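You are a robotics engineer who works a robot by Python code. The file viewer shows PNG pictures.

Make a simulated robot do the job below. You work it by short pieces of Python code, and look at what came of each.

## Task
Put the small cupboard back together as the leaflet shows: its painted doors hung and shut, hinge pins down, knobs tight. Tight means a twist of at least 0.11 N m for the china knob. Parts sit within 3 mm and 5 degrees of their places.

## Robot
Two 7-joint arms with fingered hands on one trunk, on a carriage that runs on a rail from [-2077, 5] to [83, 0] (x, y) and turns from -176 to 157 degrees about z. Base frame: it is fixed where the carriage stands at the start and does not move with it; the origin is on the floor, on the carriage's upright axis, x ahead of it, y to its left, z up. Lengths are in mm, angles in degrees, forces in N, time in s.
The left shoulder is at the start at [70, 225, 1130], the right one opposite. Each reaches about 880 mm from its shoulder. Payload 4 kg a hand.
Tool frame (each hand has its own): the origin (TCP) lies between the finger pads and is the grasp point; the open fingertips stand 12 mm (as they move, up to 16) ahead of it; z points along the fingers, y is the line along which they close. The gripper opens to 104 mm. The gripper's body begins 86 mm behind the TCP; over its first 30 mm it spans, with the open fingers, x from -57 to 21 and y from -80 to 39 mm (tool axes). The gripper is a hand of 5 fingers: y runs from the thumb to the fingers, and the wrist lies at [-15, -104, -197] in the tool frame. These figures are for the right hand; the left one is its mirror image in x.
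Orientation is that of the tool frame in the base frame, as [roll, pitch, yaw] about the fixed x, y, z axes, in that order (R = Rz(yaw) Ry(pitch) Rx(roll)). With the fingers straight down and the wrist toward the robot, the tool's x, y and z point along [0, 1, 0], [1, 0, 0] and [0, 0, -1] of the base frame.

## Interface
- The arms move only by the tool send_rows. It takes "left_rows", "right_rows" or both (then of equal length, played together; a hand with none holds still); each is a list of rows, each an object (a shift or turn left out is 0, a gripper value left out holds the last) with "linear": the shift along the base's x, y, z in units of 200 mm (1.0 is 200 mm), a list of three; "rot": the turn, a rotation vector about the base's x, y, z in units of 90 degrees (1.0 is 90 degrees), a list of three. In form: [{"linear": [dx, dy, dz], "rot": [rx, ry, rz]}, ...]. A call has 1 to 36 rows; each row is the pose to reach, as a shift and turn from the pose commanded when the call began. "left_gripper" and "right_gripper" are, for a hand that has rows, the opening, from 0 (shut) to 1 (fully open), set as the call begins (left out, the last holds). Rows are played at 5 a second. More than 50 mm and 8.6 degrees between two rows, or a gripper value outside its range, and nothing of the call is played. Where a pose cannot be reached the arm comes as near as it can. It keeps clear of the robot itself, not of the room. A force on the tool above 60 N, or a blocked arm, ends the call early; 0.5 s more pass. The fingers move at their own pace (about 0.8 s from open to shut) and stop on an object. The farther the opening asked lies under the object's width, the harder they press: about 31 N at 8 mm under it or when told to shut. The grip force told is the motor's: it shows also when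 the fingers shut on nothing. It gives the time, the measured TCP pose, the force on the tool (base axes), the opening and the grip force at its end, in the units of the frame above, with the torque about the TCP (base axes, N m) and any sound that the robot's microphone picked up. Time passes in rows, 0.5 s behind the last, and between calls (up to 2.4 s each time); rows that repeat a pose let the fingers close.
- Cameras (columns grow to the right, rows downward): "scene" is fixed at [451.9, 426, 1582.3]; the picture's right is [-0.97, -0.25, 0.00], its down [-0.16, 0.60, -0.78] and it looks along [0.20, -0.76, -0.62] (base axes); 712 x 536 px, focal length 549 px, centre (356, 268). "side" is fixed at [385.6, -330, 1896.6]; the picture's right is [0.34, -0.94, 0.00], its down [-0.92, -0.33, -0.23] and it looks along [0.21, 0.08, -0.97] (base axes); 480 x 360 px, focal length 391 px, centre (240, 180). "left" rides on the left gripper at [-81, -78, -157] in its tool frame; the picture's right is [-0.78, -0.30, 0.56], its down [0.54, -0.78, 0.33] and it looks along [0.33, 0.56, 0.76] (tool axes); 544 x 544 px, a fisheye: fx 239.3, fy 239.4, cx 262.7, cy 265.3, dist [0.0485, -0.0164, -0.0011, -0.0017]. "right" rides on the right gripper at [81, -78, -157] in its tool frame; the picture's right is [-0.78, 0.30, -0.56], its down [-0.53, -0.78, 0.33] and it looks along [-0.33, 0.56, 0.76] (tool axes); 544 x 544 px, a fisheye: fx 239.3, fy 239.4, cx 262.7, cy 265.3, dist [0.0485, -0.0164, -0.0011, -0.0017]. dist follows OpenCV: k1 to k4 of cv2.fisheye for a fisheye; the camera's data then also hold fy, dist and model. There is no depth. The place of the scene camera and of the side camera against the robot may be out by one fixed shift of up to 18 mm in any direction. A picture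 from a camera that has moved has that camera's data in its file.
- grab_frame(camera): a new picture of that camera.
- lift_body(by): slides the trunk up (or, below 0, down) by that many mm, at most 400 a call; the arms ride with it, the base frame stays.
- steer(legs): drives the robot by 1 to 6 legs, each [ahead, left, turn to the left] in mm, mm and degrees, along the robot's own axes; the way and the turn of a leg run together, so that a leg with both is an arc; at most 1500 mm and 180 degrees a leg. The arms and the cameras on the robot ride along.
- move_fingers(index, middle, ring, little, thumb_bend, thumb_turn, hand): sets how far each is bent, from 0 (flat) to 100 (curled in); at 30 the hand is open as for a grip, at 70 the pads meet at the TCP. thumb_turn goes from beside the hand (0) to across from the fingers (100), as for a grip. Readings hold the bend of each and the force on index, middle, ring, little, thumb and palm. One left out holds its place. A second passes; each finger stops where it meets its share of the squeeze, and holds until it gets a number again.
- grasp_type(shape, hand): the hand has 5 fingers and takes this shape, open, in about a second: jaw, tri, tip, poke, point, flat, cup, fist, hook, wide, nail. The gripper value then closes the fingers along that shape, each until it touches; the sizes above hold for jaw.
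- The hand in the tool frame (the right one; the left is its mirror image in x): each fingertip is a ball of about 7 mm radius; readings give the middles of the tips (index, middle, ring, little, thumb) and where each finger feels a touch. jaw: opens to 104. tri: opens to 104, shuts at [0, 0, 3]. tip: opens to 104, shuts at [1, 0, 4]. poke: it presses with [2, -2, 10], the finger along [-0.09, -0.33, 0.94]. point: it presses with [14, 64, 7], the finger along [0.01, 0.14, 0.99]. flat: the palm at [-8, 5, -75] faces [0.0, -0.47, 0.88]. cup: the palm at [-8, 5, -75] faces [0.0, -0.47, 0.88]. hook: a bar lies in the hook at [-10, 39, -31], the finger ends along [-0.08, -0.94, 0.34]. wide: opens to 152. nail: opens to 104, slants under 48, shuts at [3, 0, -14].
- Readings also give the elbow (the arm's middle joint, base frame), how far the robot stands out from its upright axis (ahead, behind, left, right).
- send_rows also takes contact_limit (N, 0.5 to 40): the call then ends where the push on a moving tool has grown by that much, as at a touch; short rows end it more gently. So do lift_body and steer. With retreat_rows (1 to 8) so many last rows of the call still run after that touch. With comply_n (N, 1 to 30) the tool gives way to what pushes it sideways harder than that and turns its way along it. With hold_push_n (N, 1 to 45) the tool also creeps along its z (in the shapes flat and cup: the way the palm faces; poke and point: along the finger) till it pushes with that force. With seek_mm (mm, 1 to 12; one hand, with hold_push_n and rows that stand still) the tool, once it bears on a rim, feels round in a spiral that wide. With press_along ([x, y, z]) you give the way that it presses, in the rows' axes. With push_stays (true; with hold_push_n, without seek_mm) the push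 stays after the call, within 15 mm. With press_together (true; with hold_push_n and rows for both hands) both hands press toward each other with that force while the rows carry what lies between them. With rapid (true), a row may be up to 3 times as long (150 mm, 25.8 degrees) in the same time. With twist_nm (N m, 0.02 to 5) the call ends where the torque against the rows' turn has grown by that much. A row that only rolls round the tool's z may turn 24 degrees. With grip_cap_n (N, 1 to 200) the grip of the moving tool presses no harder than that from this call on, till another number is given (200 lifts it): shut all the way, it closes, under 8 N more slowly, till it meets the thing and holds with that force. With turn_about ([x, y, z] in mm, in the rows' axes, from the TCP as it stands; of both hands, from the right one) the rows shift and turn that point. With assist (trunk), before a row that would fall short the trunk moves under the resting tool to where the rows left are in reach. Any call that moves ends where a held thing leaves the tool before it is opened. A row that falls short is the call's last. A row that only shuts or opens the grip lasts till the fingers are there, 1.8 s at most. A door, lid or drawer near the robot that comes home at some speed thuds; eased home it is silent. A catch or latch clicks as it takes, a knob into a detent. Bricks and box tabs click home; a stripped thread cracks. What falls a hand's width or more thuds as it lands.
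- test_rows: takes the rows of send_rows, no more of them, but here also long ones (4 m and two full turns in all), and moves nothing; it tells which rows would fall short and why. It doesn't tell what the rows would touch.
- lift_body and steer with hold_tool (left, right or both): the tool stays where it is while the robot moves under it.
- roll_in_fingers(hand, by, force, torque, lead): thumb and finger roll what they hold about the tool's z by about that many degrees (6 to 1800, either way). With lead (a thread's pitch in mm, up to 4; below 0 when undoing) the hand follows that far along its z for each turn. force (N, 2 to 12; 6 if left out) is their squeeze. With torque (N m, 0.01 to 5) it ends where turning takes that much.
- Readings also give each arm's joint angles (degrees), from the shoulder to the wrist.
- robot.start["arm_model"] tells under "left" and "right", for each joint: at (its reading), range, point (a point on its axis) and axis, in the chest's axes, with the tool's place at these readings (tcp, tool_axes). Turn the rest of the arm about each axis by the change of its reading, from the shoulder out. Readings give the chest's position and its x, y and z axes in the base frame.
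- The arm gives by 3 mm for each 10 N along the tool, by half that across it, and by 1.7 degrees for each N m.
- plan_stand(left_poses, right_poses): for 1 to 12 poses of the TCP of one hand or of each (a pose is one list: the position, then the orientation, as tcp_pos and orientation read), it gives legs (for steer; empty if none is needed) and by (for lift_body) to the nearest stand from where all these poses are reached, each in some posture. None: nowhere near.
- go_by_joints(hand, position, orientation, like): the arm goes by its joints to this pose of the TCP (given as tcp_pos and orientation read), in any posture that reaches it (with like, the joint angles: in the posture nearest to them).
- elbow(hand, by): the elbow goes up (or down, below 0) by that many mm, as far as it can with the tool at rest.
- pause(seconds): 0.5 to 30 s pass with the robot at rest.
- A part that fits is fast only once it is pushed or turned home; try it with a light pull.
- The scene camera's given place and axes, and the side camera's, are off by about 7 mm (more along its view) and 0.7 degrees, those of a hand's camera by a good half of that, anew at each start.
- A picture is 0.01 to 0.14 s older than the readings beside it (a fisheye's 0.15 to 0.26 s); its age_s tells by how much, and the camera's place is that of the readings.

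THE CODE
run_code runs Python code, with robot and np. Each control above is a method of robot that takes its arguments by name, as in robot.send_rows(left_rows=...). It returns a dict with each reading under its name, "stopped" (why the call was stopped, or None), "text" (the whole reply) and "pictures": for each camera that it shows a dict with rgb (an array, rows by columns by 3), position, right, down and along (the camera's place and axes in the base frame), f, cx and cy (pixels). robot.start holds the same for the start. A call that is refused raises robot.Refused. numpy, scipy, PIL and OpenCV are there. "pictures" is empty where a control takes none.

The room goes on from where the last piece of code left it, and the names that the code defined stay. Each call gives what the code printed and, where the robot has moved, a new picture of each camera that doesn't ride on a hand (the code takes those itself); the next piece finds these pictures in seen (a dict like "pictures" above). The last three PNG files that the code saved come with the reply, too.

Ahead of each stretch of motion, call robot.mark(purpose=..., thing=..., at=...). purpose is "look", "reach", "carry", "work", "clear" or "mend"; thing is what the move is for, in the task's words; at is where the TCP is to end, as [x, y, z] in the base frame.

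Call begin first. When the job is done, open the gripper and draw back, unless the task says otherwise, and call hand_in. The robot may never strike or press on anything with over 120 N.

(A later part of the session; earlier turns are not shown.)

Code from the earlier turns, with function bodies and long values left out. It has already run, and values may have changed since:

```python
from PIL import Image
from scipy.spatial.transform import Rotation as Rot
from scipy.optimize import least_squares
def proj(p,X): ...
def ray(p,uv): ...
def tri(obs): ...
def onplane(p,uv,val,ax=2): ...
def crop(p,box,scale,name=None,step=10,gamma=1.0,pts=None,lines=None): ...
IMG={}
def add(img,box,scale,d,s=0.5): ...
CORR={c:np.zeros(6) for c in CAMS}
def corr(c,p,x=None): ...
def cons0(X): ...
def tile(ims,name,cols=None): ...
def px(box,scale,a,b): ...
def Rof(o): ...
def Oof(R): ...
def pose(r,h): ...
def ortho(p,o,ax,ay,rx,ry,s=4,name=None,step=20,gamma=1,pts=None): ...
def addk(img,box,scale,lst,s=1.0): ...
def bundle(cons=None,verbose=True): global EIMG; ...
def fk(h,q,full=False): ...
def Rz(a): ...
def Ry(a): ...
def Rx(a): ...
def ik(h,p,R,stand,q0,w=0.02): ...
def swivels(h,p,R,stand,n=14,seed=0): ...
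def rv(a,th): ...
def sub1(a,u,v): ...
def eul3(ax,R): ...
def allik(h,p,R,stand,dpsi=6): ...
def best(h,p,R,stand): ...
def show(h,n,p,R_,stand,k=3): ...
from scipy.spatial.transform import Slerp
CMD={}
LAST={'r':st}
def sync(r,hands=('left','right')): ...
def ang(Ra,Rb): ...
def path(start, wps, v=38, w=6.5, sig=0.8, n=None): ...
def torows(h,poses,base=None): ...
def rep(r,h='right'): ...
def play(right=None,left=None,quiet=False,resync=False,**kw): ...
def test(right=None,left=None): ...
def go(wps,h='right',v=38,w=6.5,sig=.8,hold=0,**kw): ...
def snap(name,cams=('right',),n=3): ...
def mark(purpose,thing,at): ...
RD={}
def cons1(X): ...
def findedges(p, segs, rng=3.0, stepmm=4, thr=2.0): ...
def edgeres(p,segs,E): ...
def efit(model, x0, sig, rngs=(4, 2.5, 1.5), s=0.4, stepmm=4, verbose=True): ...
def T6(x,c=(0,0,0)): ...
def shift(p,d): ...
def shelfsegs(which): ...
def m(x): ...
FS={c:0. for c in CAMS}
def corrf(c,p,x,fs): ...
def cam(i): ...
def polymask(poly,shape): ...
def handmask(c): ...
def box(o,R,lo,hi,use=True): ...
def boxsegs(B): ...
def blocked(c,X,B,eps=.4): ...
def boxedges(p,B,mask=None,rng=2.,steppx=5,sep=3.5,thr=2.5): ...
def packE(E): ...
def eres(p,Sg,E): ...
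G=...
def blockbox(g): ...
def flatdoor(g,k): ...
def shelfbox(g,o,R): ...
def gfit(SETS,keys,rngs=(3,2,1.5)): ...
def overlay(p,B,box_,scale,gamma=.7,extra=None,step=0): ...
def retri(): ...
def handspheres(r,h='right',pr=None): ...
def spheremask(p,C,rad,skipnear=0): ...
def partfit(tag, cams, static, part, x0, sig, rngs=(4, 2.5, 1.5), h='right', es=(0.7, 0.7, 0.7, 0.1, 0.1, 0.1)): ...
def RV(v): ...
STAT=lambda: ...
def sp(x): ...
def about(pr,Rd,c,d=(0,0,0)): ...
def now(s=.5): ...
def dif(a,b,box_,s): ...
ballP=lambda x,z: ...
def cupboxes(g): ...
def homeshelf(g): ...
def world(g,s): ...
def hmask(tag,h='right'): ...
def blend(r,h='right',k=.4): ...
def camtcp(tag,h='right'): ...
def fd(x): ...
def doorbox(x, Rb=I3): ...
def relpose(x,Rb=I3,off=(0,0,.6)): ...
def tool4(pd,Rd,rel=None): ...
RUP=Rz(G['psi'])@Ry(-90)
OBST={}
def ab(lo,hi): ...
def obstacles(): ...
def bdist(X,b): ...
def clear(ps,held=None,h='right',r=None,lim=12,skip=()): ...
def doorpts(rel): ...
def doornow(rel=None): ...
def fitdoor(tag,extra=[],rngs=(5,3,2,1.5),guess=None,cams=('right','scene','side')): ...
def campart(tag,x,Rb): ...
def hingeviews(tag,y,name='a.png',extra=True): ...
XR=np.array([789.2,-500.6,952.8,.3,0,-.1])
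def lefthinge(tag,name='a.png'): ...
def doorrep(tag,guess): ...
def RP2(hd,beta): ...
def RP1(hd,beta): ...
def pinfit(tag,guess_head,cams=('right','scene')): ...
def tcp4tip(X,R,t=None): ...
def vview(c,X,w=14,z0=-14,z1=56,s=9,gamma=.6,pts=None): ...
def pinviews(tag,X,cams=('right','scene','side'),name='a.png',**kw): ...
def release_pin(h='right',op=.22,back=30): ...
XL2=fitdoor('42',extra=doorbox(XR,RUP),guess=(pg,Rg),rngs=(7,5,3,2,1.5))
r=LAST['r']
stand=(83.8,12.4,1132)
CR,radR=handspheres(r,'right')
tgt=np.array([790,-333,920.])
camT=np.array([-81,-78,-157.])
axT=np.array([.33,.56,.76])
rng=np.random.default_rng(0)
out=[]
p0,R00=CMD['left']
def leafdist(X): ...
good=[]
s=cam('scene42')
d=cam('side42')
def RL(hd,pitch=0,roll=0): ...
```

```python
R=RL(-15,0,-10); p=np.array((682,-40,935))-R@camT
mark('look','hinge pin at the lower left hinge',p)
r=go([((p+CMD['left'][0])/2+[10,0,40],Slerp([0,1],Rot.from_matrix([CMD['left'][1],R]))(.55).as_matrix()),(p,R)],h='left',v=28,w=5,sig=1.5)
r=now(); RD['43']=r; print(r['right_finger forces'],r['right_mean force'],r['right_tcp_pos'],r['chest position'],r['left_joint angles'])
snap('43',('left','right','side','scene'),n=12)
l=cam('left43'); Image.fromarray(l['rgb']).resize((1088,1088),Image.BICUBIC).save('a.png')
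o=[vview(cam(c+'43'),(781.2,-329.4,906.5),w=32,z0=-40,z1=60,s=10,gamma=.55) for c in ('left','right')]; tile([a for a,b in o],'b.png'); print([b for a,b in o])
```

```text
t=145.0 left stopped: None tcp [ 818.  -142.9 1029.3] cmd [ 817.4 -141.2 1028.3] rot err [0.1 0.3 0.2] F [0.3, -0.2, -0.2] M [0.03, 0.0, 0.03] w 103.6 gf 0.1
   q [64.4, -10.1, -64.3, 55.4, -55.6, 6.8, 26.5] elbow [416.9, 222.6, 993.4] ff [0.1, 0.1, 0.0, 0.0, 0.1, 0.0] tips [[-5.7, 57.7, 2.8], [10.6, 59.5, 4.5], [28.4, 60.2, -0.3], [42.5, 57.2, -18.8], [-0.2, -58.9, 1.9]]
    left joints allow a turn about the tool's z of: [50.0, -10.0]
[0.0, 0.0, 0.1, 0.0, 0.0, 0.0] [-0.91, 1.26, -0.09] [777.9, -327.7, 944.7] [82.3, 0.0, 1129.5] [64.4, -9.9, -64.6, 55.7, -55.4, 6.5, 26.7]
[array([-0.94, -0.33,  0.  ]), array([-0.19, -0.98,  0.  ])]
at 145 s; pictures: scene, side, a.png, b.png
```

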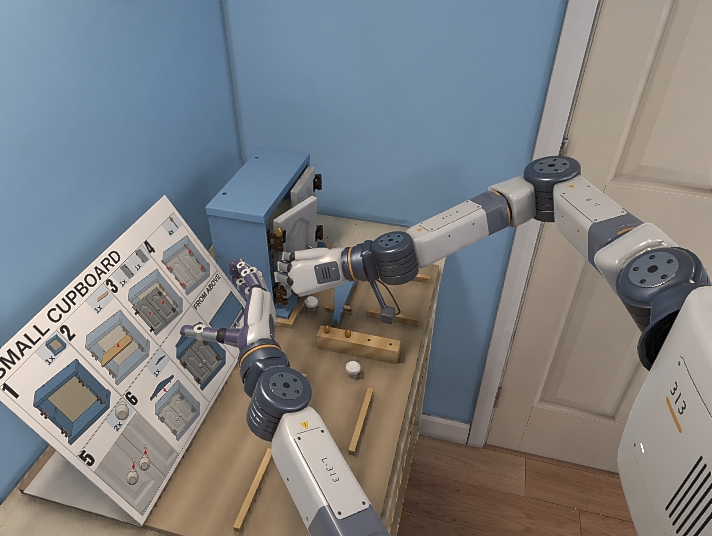

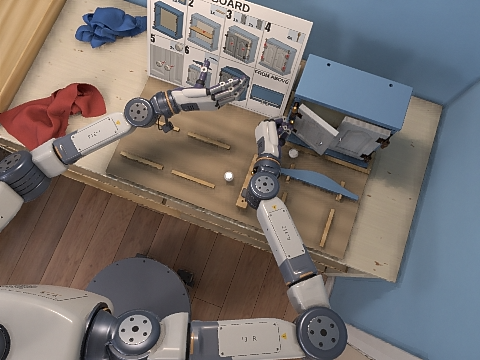

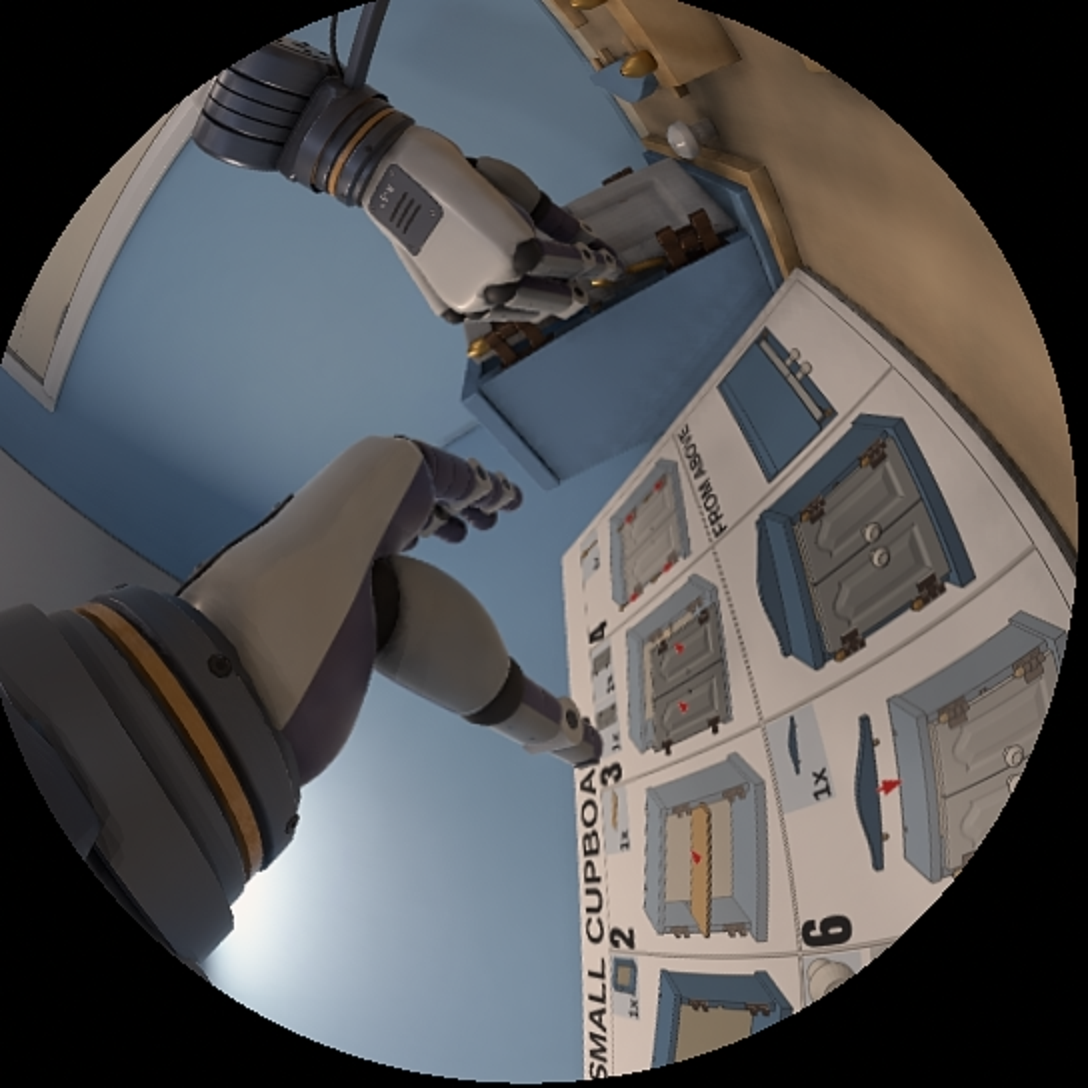

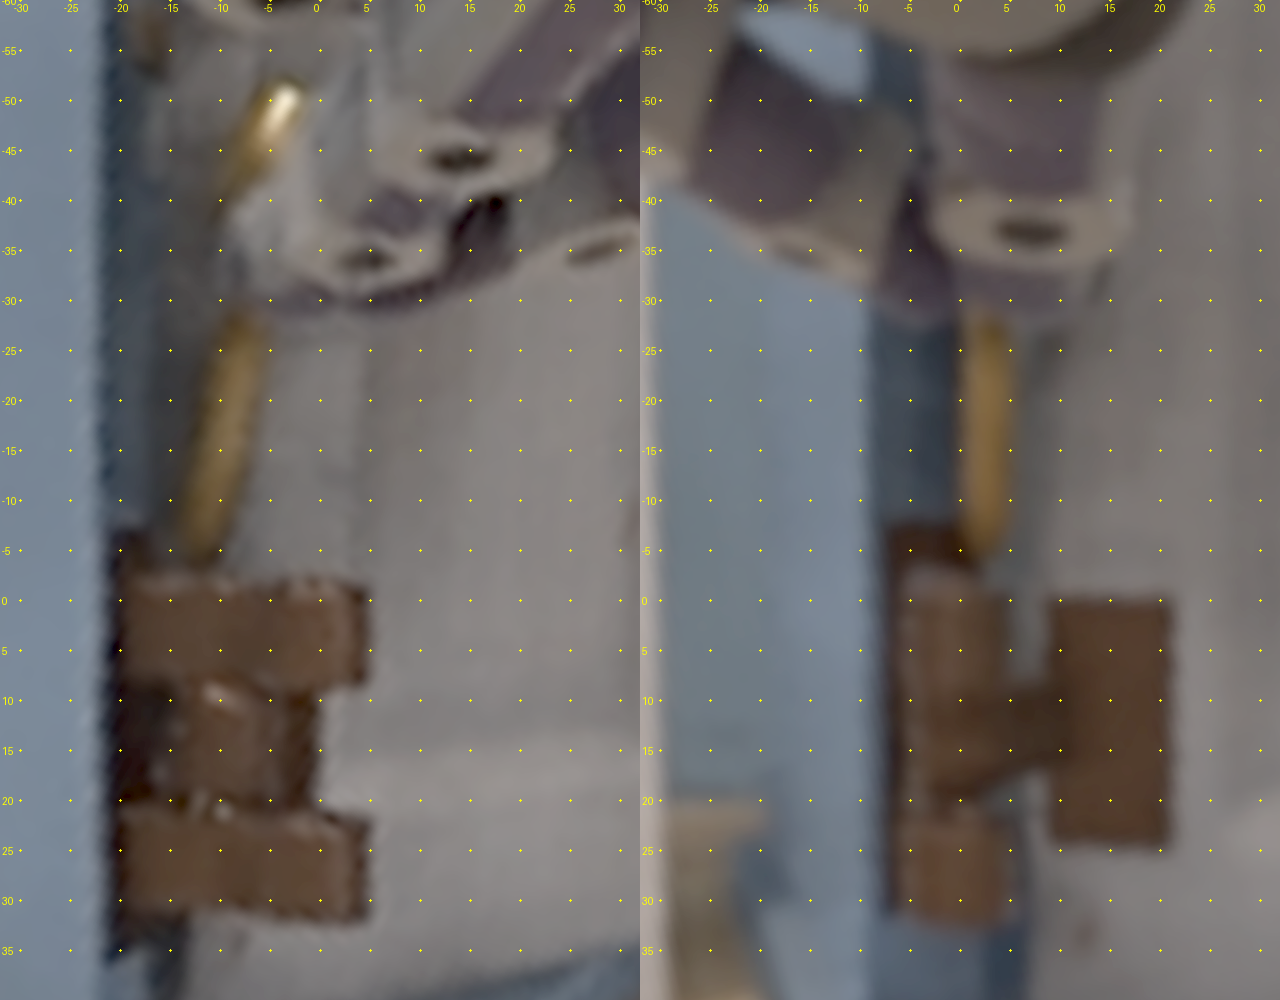

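```python
r=RD['43']
for k in r:
    if k.startswith('right_'): print(k,r[k])
def fit2(tag,static,part,x0,sig,rngs=(4,2.5,1.5),cams=('right','left','scene','side'),es=(2,2,2,.3,.3,.3)):
    r=RD[tag]; hs={h:handspheres(r,h) for h in ('right','left')}; ims=[c+tag for c in cams]; hcs=[c for c in cams if c in hs]; n=len(x0)
    x0=np.r_[x0,np.zeros(6*len(hcs))]; sig=np.r_[sig,np.tile(es,len(hcs))]; x=x0.copy()
    def cs(x): return {c+tag:(corrf(c,IMG[c+tag][1],CORR[c]+x[n+6*hcs.index(c):n+6*hcs.index(c)+6],FS[c]) if c in hcs else cam(c+tag)) for c in cams}
    M={}
    for c in cams:
        i=c+tag; p=cs(x)[i]; M[i]=None
        for h,(C,rad) in hs.items():
            m=spheremask(p,C[:-19],rad[:-19]) if h==c else spheremask(p,C[:-10] if c in hs else C,rad[:-10] if c in hs else rad)
            M[i]=m if M[i] is None else M[i]|m
        if c in hs:
            M[i]|=polymask([(np.array([(700,430),(885,590),(1088,600),(1088,1088),(745,1088),(745,795),(690,700),(640,560),(630,450)])/2)*([1,1] if c=='right' else [-1,1])+([0,0] if c=='right' else [526,0])],(544,544)); yy,xx=np.mgrid[:544,:544]; M[i][np.hypot(xx-262.7,yy-265.3)>266]=1
    for rg in rngs:
        B=part(x[:n])+static; Es={i:packE(boxedges(p,B,M[i],rg,steppx=3 if i[:-len(tag)] in hs else 2.5)) for i,p in cs(x).items()}
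        def f(x):
            Sg=boxsegs(part(x[:n])+static); return np.concatenate([eres(p,Sg,Es[i])/.5 for i,p in cs(x).items()]+[(x-x0)/sig])
        so=least_squares(f,x,loss='cauchy',f_scale=1.,x_scale=sig,max_nfev=20); x=so.x
    Sg=boxsegs(part(x[:n])+static); nb=12*len(part(x[:n]))
    for i,p in cs(x).items():
        e=eres(p,Sg,Es[i]); k=Es[i][0]<nb; print(' ',i,'part',k.sum(),'mad %.2f'%(np.median(abs(e[k])) if k.any() else 0),'static',(~k).sum(),'mad %.2f'%(np.median(abs(e[~k])) if (~k).any() else 0))
    for j,c in enumerate(hcs): EIMG[c+tag]=x[n+6*j:n+6*j+6].copy()
    sd=np.sqrt(np.diag(np.linalg.inv(so.jac.T@so.jac))); print('  x',x[:n],'sd',sd[:n],'cam',x[n:]); return x[:n]
XL3=fit2('43',STAT()+homeshelf(G)+doorbox(XR,RUP),lambda x:doorbox(x,RUP),XL2,[3,3,3,2,2,2])
Rd=RV(XL3[3:6])@RUP
for sx in (64,-64): print('knuckle',XL3[:3]+Rd@[sx,60,7.7])
for a in (100,-7,-100): print(a,XL3[:3]+Rd@[a,54.2,0])
B=doorbox(XL3,RUP)+doorbox(XR,RUP)+STAT()
tile([overlay(cam('left43'),B,(220,60,400,250),5,gamma=.55),overlay(cam('right43'),B,(150,250,330,440),5,gamma=.55)],'a.png')
tile([crop(cam('side42'),(278,110,302,136),30,step=2,gamma=.6),crop(cam('side43'),(278,110,302,136),30,step=2,gamma=.6)],'b.png')
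```

```text
right_tcp_pos [777.9, -327.7, 944.7]
right_orientation [166.2, 64.1, 132.6]
right_ft_force [-1.3, 1.3, 0.3]
right_mean force [-0.91, 1.26, -0.09]
right_moment [-0.01, -0.02, -0.03]
right_grip_width 0.0
right_grip_force 5.2
right_shape tip
right_bend [69.0, 97.0, 99.0, 100.0, 70.0, 100.0]
right_finger forces [0.0, 0.0, 0.1, 0.0, 0.0, 0.0]
right_fingertips [[2.5, 2.9, 4.1], [-8.2, -3.4, -54.1], [-25.1, -5.4, -60.9], [-36.3, -7.1, -67.2], [1.7, -7.4, 3.6]]
right_joint angles [51.5, 81.6, -65.8, 111.9, 2.4, -35.1, 16.8]
right_elbow [325.3, -518.0, 1094.6]
  right43 part 99 mad 0.13 static 329 mad 0.24
  left43 part 24 mad 0.77 static 152 mad 0.23
  scene43 part 33 mad 0.24 static 228 mad 0.30
  side43 part 31 mad 0.19 static 77 mad 0.10
  x [ 775.09 -391.1   953.21   -0.16   -5.65  -21.15] sd [0.32 0.29 0.18 0.17 0.19 0.33] cam [-2.75 -1.17  0.06  0.13 -0.3  -0.04  0.79  1.09 -1.   -0.24 -0.04 -0.08]
knuckle [ 783.57 -331.07 1017.08]
knuckle [ 795.8  -333.73  889.69]
100 [ 785.16 -338.51 1053.56]
-7 [ 795.39 -340.73  947.07]
-100 [ 804.29 -342.67  854.52]
at 145 s; pictures: a.png, b.png
```

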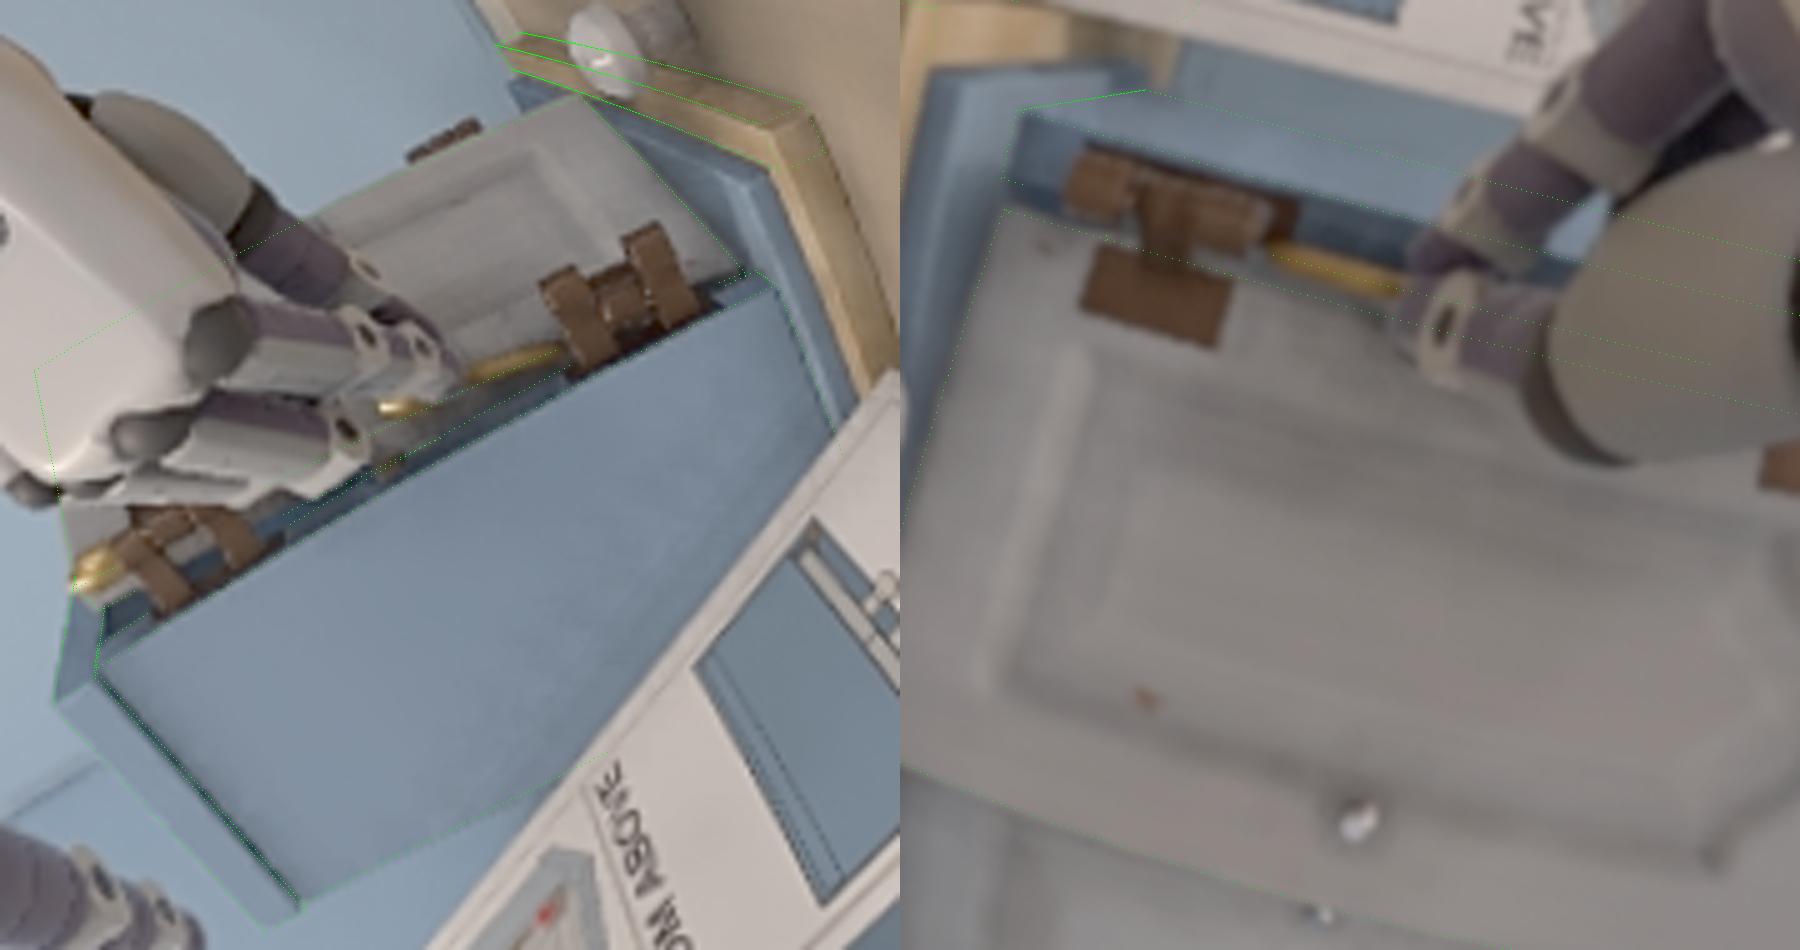

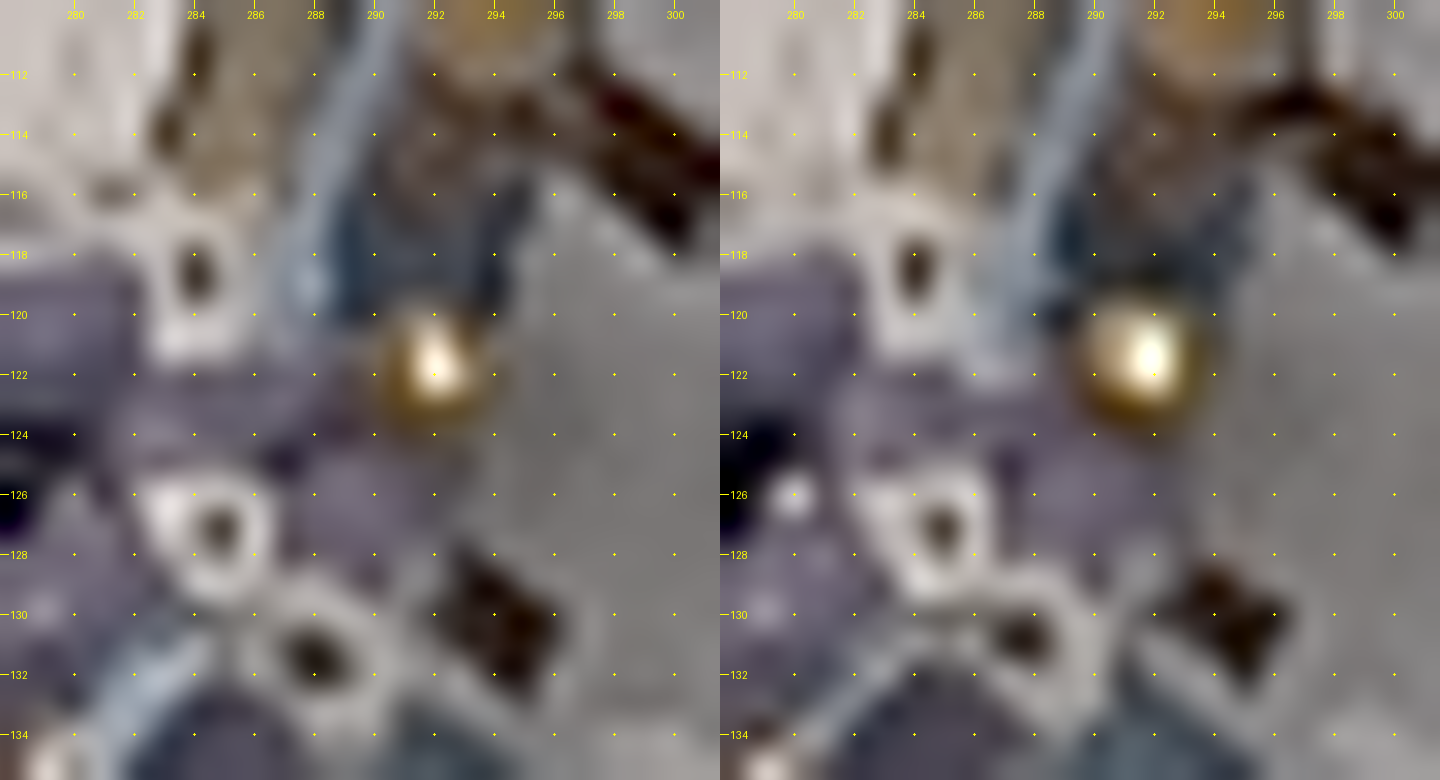

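```python
def look(tag,X=(781.2,-329.4,906.5),z0=-36,z1=64,w=26,name='a.png',cams=('left','right'),side=(278,108,302,136),n=8,keep=None):
    r=now(); RD[tag]=r; snap(tag,tuple(cams)+('side',),n=n)
    if keep:
        for c in cams:
            if c+keep in EIMG: EIMG[c+tag]=EIMG[c+keep]
    print('F',r['right_mean force'],'tcp',r['right_tcp_pos'],'w',r['right_grip_width'],'ff',r['right_finger forces'],'bend',r['right_bend'],'tips',r['right_fingertips'][0],r['right_fingertips'][4],r.get('right_touch'))
    o=[vview(cam(c+tag),X,w=w,z0=z0,z1=z1,s=10,gamma=.55) for c in cams]
    tile([a for a,b in o]+([crop(cam('side'+tag),side,22,step=2,gamma=.6)] if side else []),name); print([b[:2].round(2).tolist() for a,b in o])
p,R=CMD['right']; tg=p+[.25,-.3,1.5]
mark('mend','hinge pin',tg)
r=play([(p+(tg-p)*k/3,R) for k in (1,2,3)])
look('44',keep='43')
```

```text
t=146.2 right stopped: None tcp [ 777.3 -327.6  945.6] cmd [ 777.7 -328.7  946. ] rot err [-0.3  0.   0.1] F [-1.5, 1.1, -0.9] M [0.0, 0.0, 0.0] w 0.0 gf 5.0
   q [51.6, 81.8, -65.8, 111.9, 2.6, -35.0, 16.6] elbow [326.3, -520.9, 1098.1] ff [0.0, 0.0, 0.0, 0.0, 0.0, 0.1] tips [[2.5, 2.9, 4.1], [-8.2, -3.4, -54.1], [-25.1, -5.4, -60.9], [-36.3, -7.1, -67.2], [1.7, -7.4, 3.6]]
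    right joints allow a turn about the tool's z of: [170.0, -140.0]
F [-1.17, 1.5, -0.53] tcp [777.5, -327.8, 945.6] w 0.0 ff [0.0, 0.1, 0.0, 0.1, 0.1, 0.0] bend [69.0, 98.0, 100.0, 100.0, 70.0, 100.0] tips [2.5, 2.9, 4.1] [0.3, -6.6, 2.9] None
[[-0.94, -0.33], [-0.19, -0.98]]
at 147 s; pictures: scene, side, a.png
```

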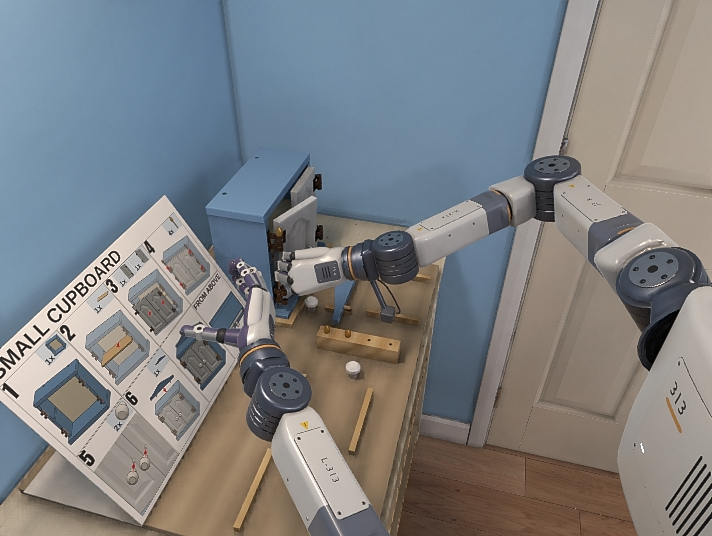

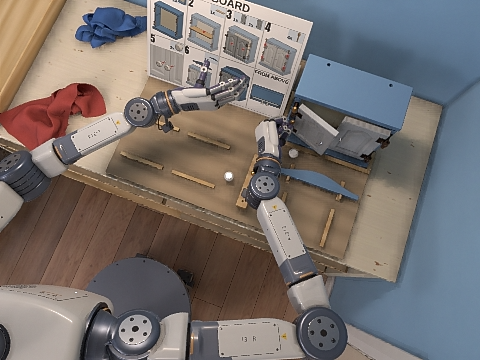

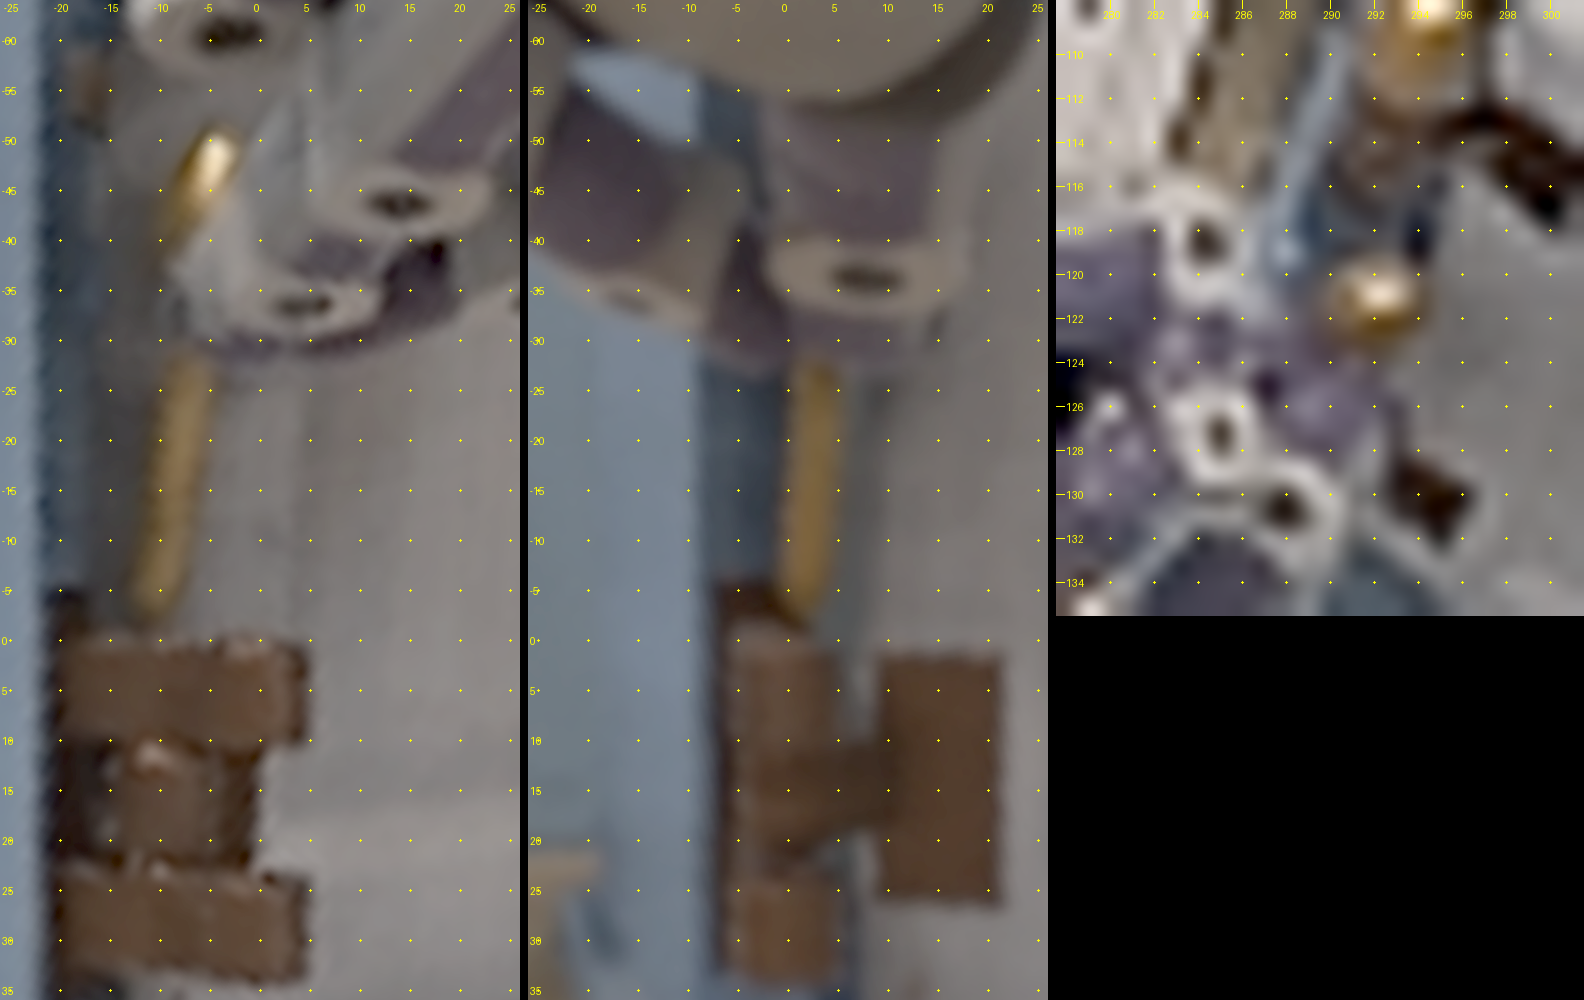

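```python
p,R=CMD['right']; tg=p+[0,-.1,1.9]
mark('mend','hinge pin',tg)
r=play([(p+(tg-p)*k/3,R) for k in (1,2,3)])
look('45',keep='43')
```

```text
t=147.8 right stopped: None tcp [ 778.6 -329.2  946.2] cmd [ 777.7 -328.8  947.9] rot err [-0.3  0.   0.1] F [-1.4, 1.0, -0.9] M [0.0, -0.02, 0.0] w 0.0 gf 7.4
   q [51.8, 81.7, -65.7, 111.8, 3.0, -35.1, 16.2] elbow [324.5, -518.8, 1092.5] ff [0.0, 0.1, 0.1, 0.0, 0.0, 0.0] tips [[1.6, 4.0, 3.8], [-7.8, -3.7, -54.7], [-25.4, -4.7, -61.1], [-37.0, -7.3, -68.4], [-0.3, -5.9, 2.6]]
    right joints allow a turn about the tool's z of: [170.0, -140.0]
F [-0.33, 0.91, -0.54] tcp [778.8, -328.9, 946.0] w 0.0 ff [0.1, 0.1, 0.0, 0.0, 0.0, 0.0] bend [69.0, 98.0, 100.0, 100.0, 70.0, 100.0] tips [2.4, 2.6, 4.3] [-0.3, -7.1, 4.0] None
[[-0.94, -0.33], [-0.19, -0.98]]
at 149 s; pictures: scene, side, a.png
```

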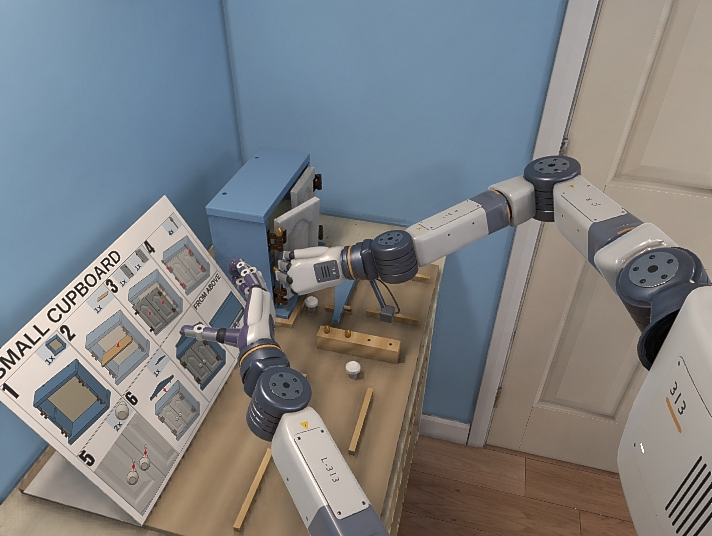

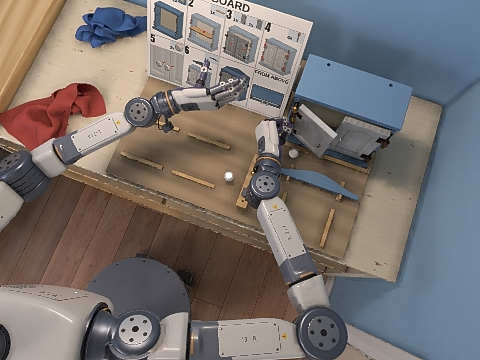

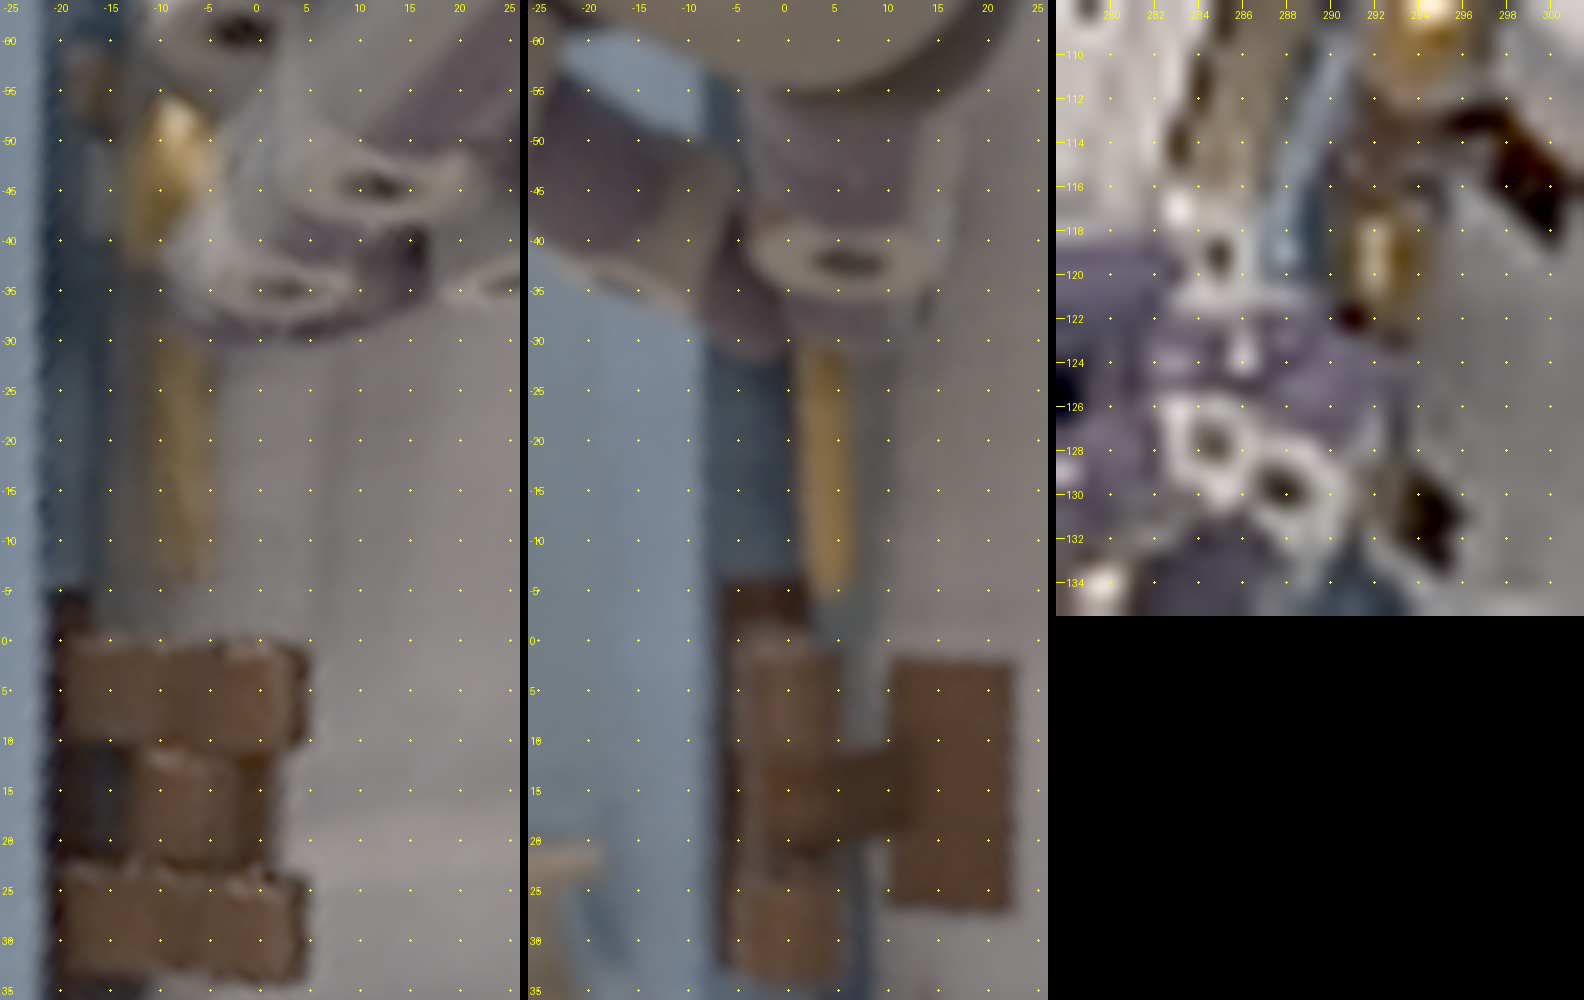

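```python
snap('45',('scene',),n=8)
pg,Rg=about((XL3[:3],RV(XL3[3:6])@RUP),Rz(-9),(783,-331,1018))
xg=np.r_[pg,np.degrees(Rot.from_matrix(Rg@RUP.T).as_rotvec())]
XL4=fit2('45',STAT()+homeshelf(G)+doorbox(XR,RUP),lambda x:doorbox(x,RUP),xg,[4,4,3,3,3,4],rngs=(7,4,2.5,1.5))
Rd=RV(XL4[3:6])@RUP; print(Rd)
for sx in (64,-64): print('knuckle',XL4[:3]+Rd@[sx,60,7.7])
for a in (100,-7,-45,-100): print(a,XL4[:3]+Rd@[a,54.2,0],XL4[:3]+Rd@[a,54.2,-12.2])
B=doorbox(XL4,RUP)+doorbox(XR,RUP)+STAT()
tile([overlay(cam('left45'),B,(220,60,400,250),5,gamma=.55),overlay(cam('side45'),B,(275,92,345,162),13,gamma=.55)],'a.png')
o=[vview(cam(c+'45'),(781.2,-329.4,906.5),w=36,z0=-60,z1=70,s=8,gamma=.5) for c in ('left','right')]; tile([a for a,b in o],'b.png')
print(camtcp('45'), np.array(RD['45']['right_fingertips'])[[0,4]]@CMD['right'][1].T+camtcp('45'))
```

```text
right45 part 100 mad 0.13 static 323 mad 0.23
  left45 part 21 mad 0.71 static 146 mad 0.22
  scene45 part 39 mad 0.24 static 228 mad 0.30
  side45 part 25 mad 0.20 static 77 mad 0.10
  x [ 771.15 -390.68  952.55   -0.3    -5.11  -24.68] sd [0.25 0.21 0.17 0.14 0.15 0.29] cam [-2.84 -1.41  0.19 -0.02 -0.37  0.03  1.18  1.75 -0.9  -0.3   0.03  0.02]
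[[-0.09  0.42 -0.9 ]
 [ 0.02  0.91  0.42]
 [ 1.    0.01 -0.09]]
knuckle [ 783.87 -331.45 1016.47]
knuckle [ 794.78 -334.51  888.97]
100 [ 785.33 -339.07 1052.92] [ 796.36 -344.18 1053.98]
-7 [ 794.45 -341.63  946.34] [ 805.48 -346.74  947.4 ]
-45 [ 797.69 -342.55  908.49] [ 808.72 -347.65  909.55]
-100 [ 802.37 -343.86  853.7 ] [ 813.4  -348.97  854.77]
[ 776.91 -328.03  946.78] [[ 780.98 -327.2   943.07]
 [ 776.01 -335.83  944.58]]
at 149 s; pictures: a.png, b.png
```

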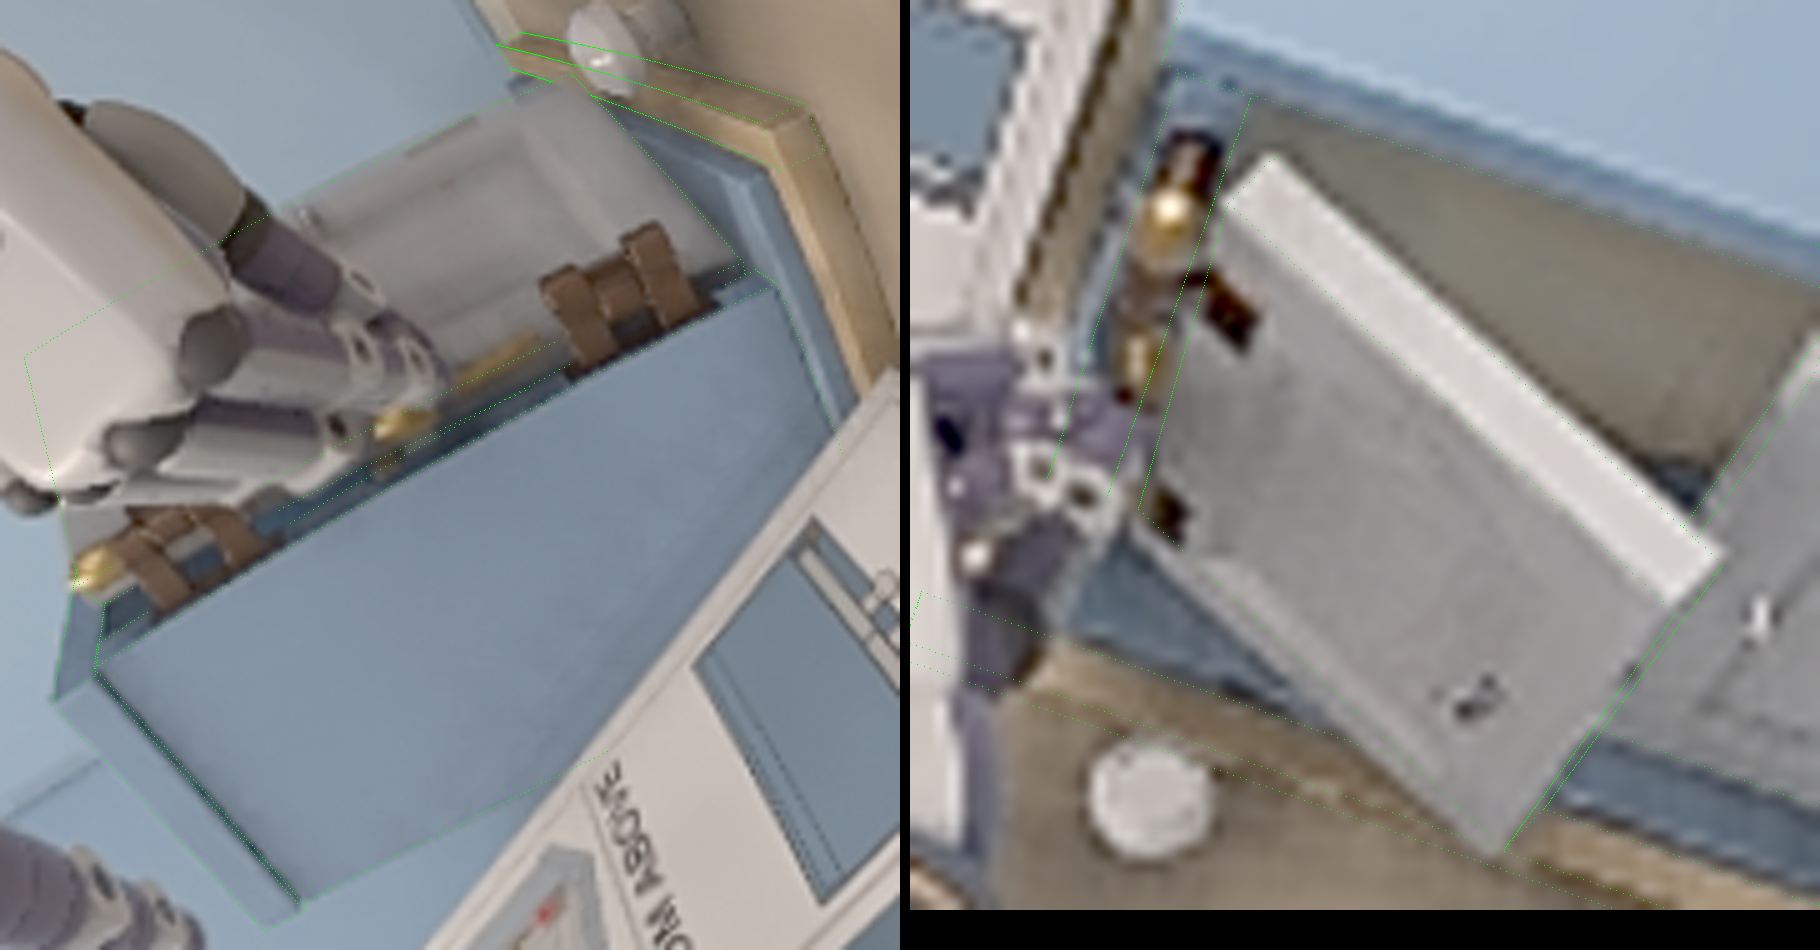

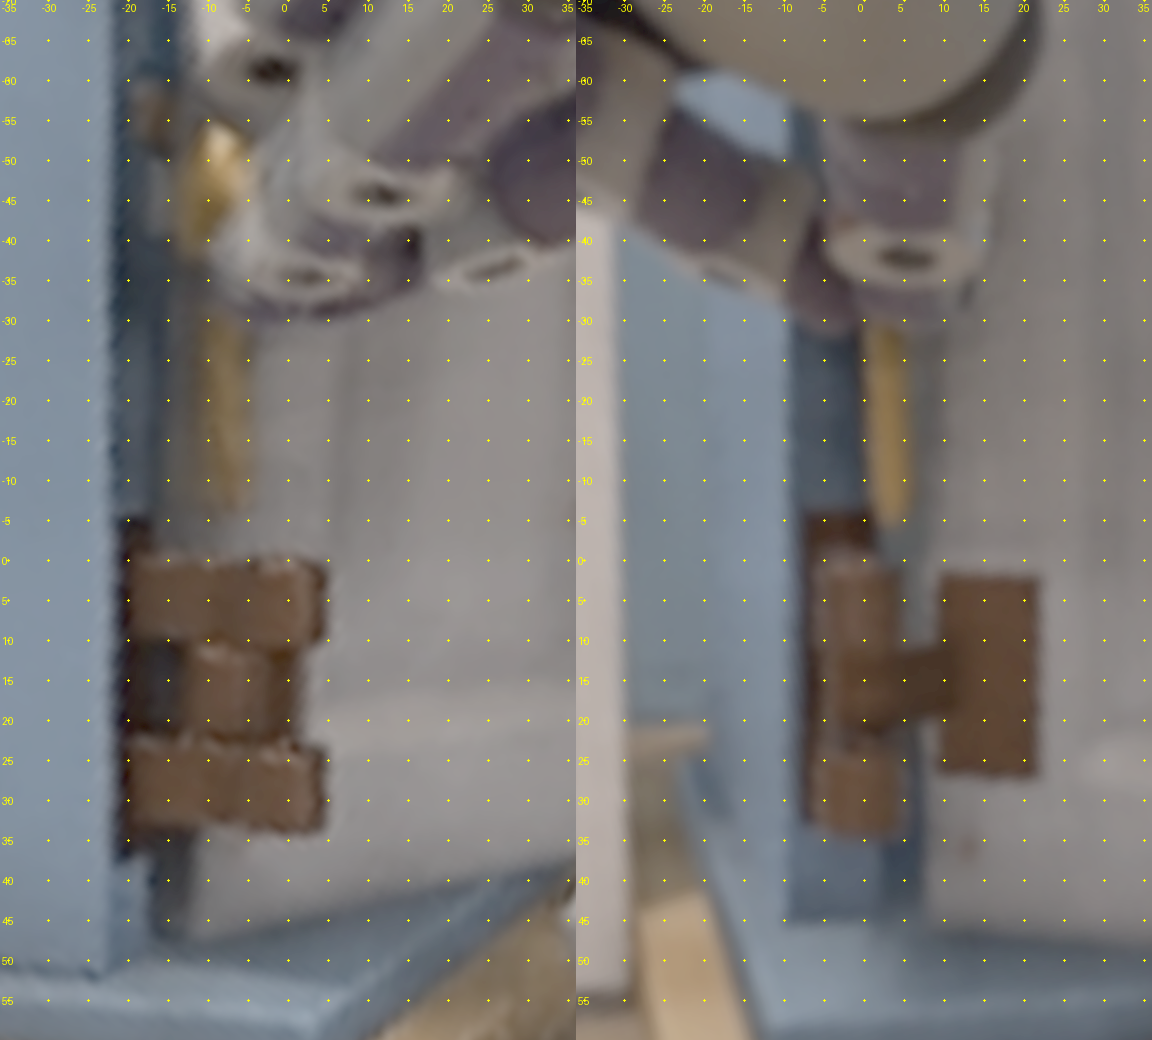

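```python
RD['46']=RD['45']; snap('46',('left','right','side','scene'),n=6)
for c in ('left','right'): EIMG[c+'46']=EIMG[c+'45']
o=[vview(cam(c+'46'),(781.2,-329.4,906.5),w=36,z0=-70,z1=70,s=7,gamma=.5) for c in ('left','right')]
tile([a for a,b in o]+[crop(cam('side46'),(275,92,345,162),10,gamma=.55)],'a.png')
```

```text
at 149 s; pictures: none, as the robot has not moved
```

View a.png

```text
The path a.png is not an absolute path, it should start with `/`. Maybe you meant /a.png?
```

```python
tile([a for a,b in o],'a.png'); crop(cam('side46'),(275,92,345,162),13,'b.png',gamma=.55)
```

```text
at 149 s; pictures: a.png, b.png
```

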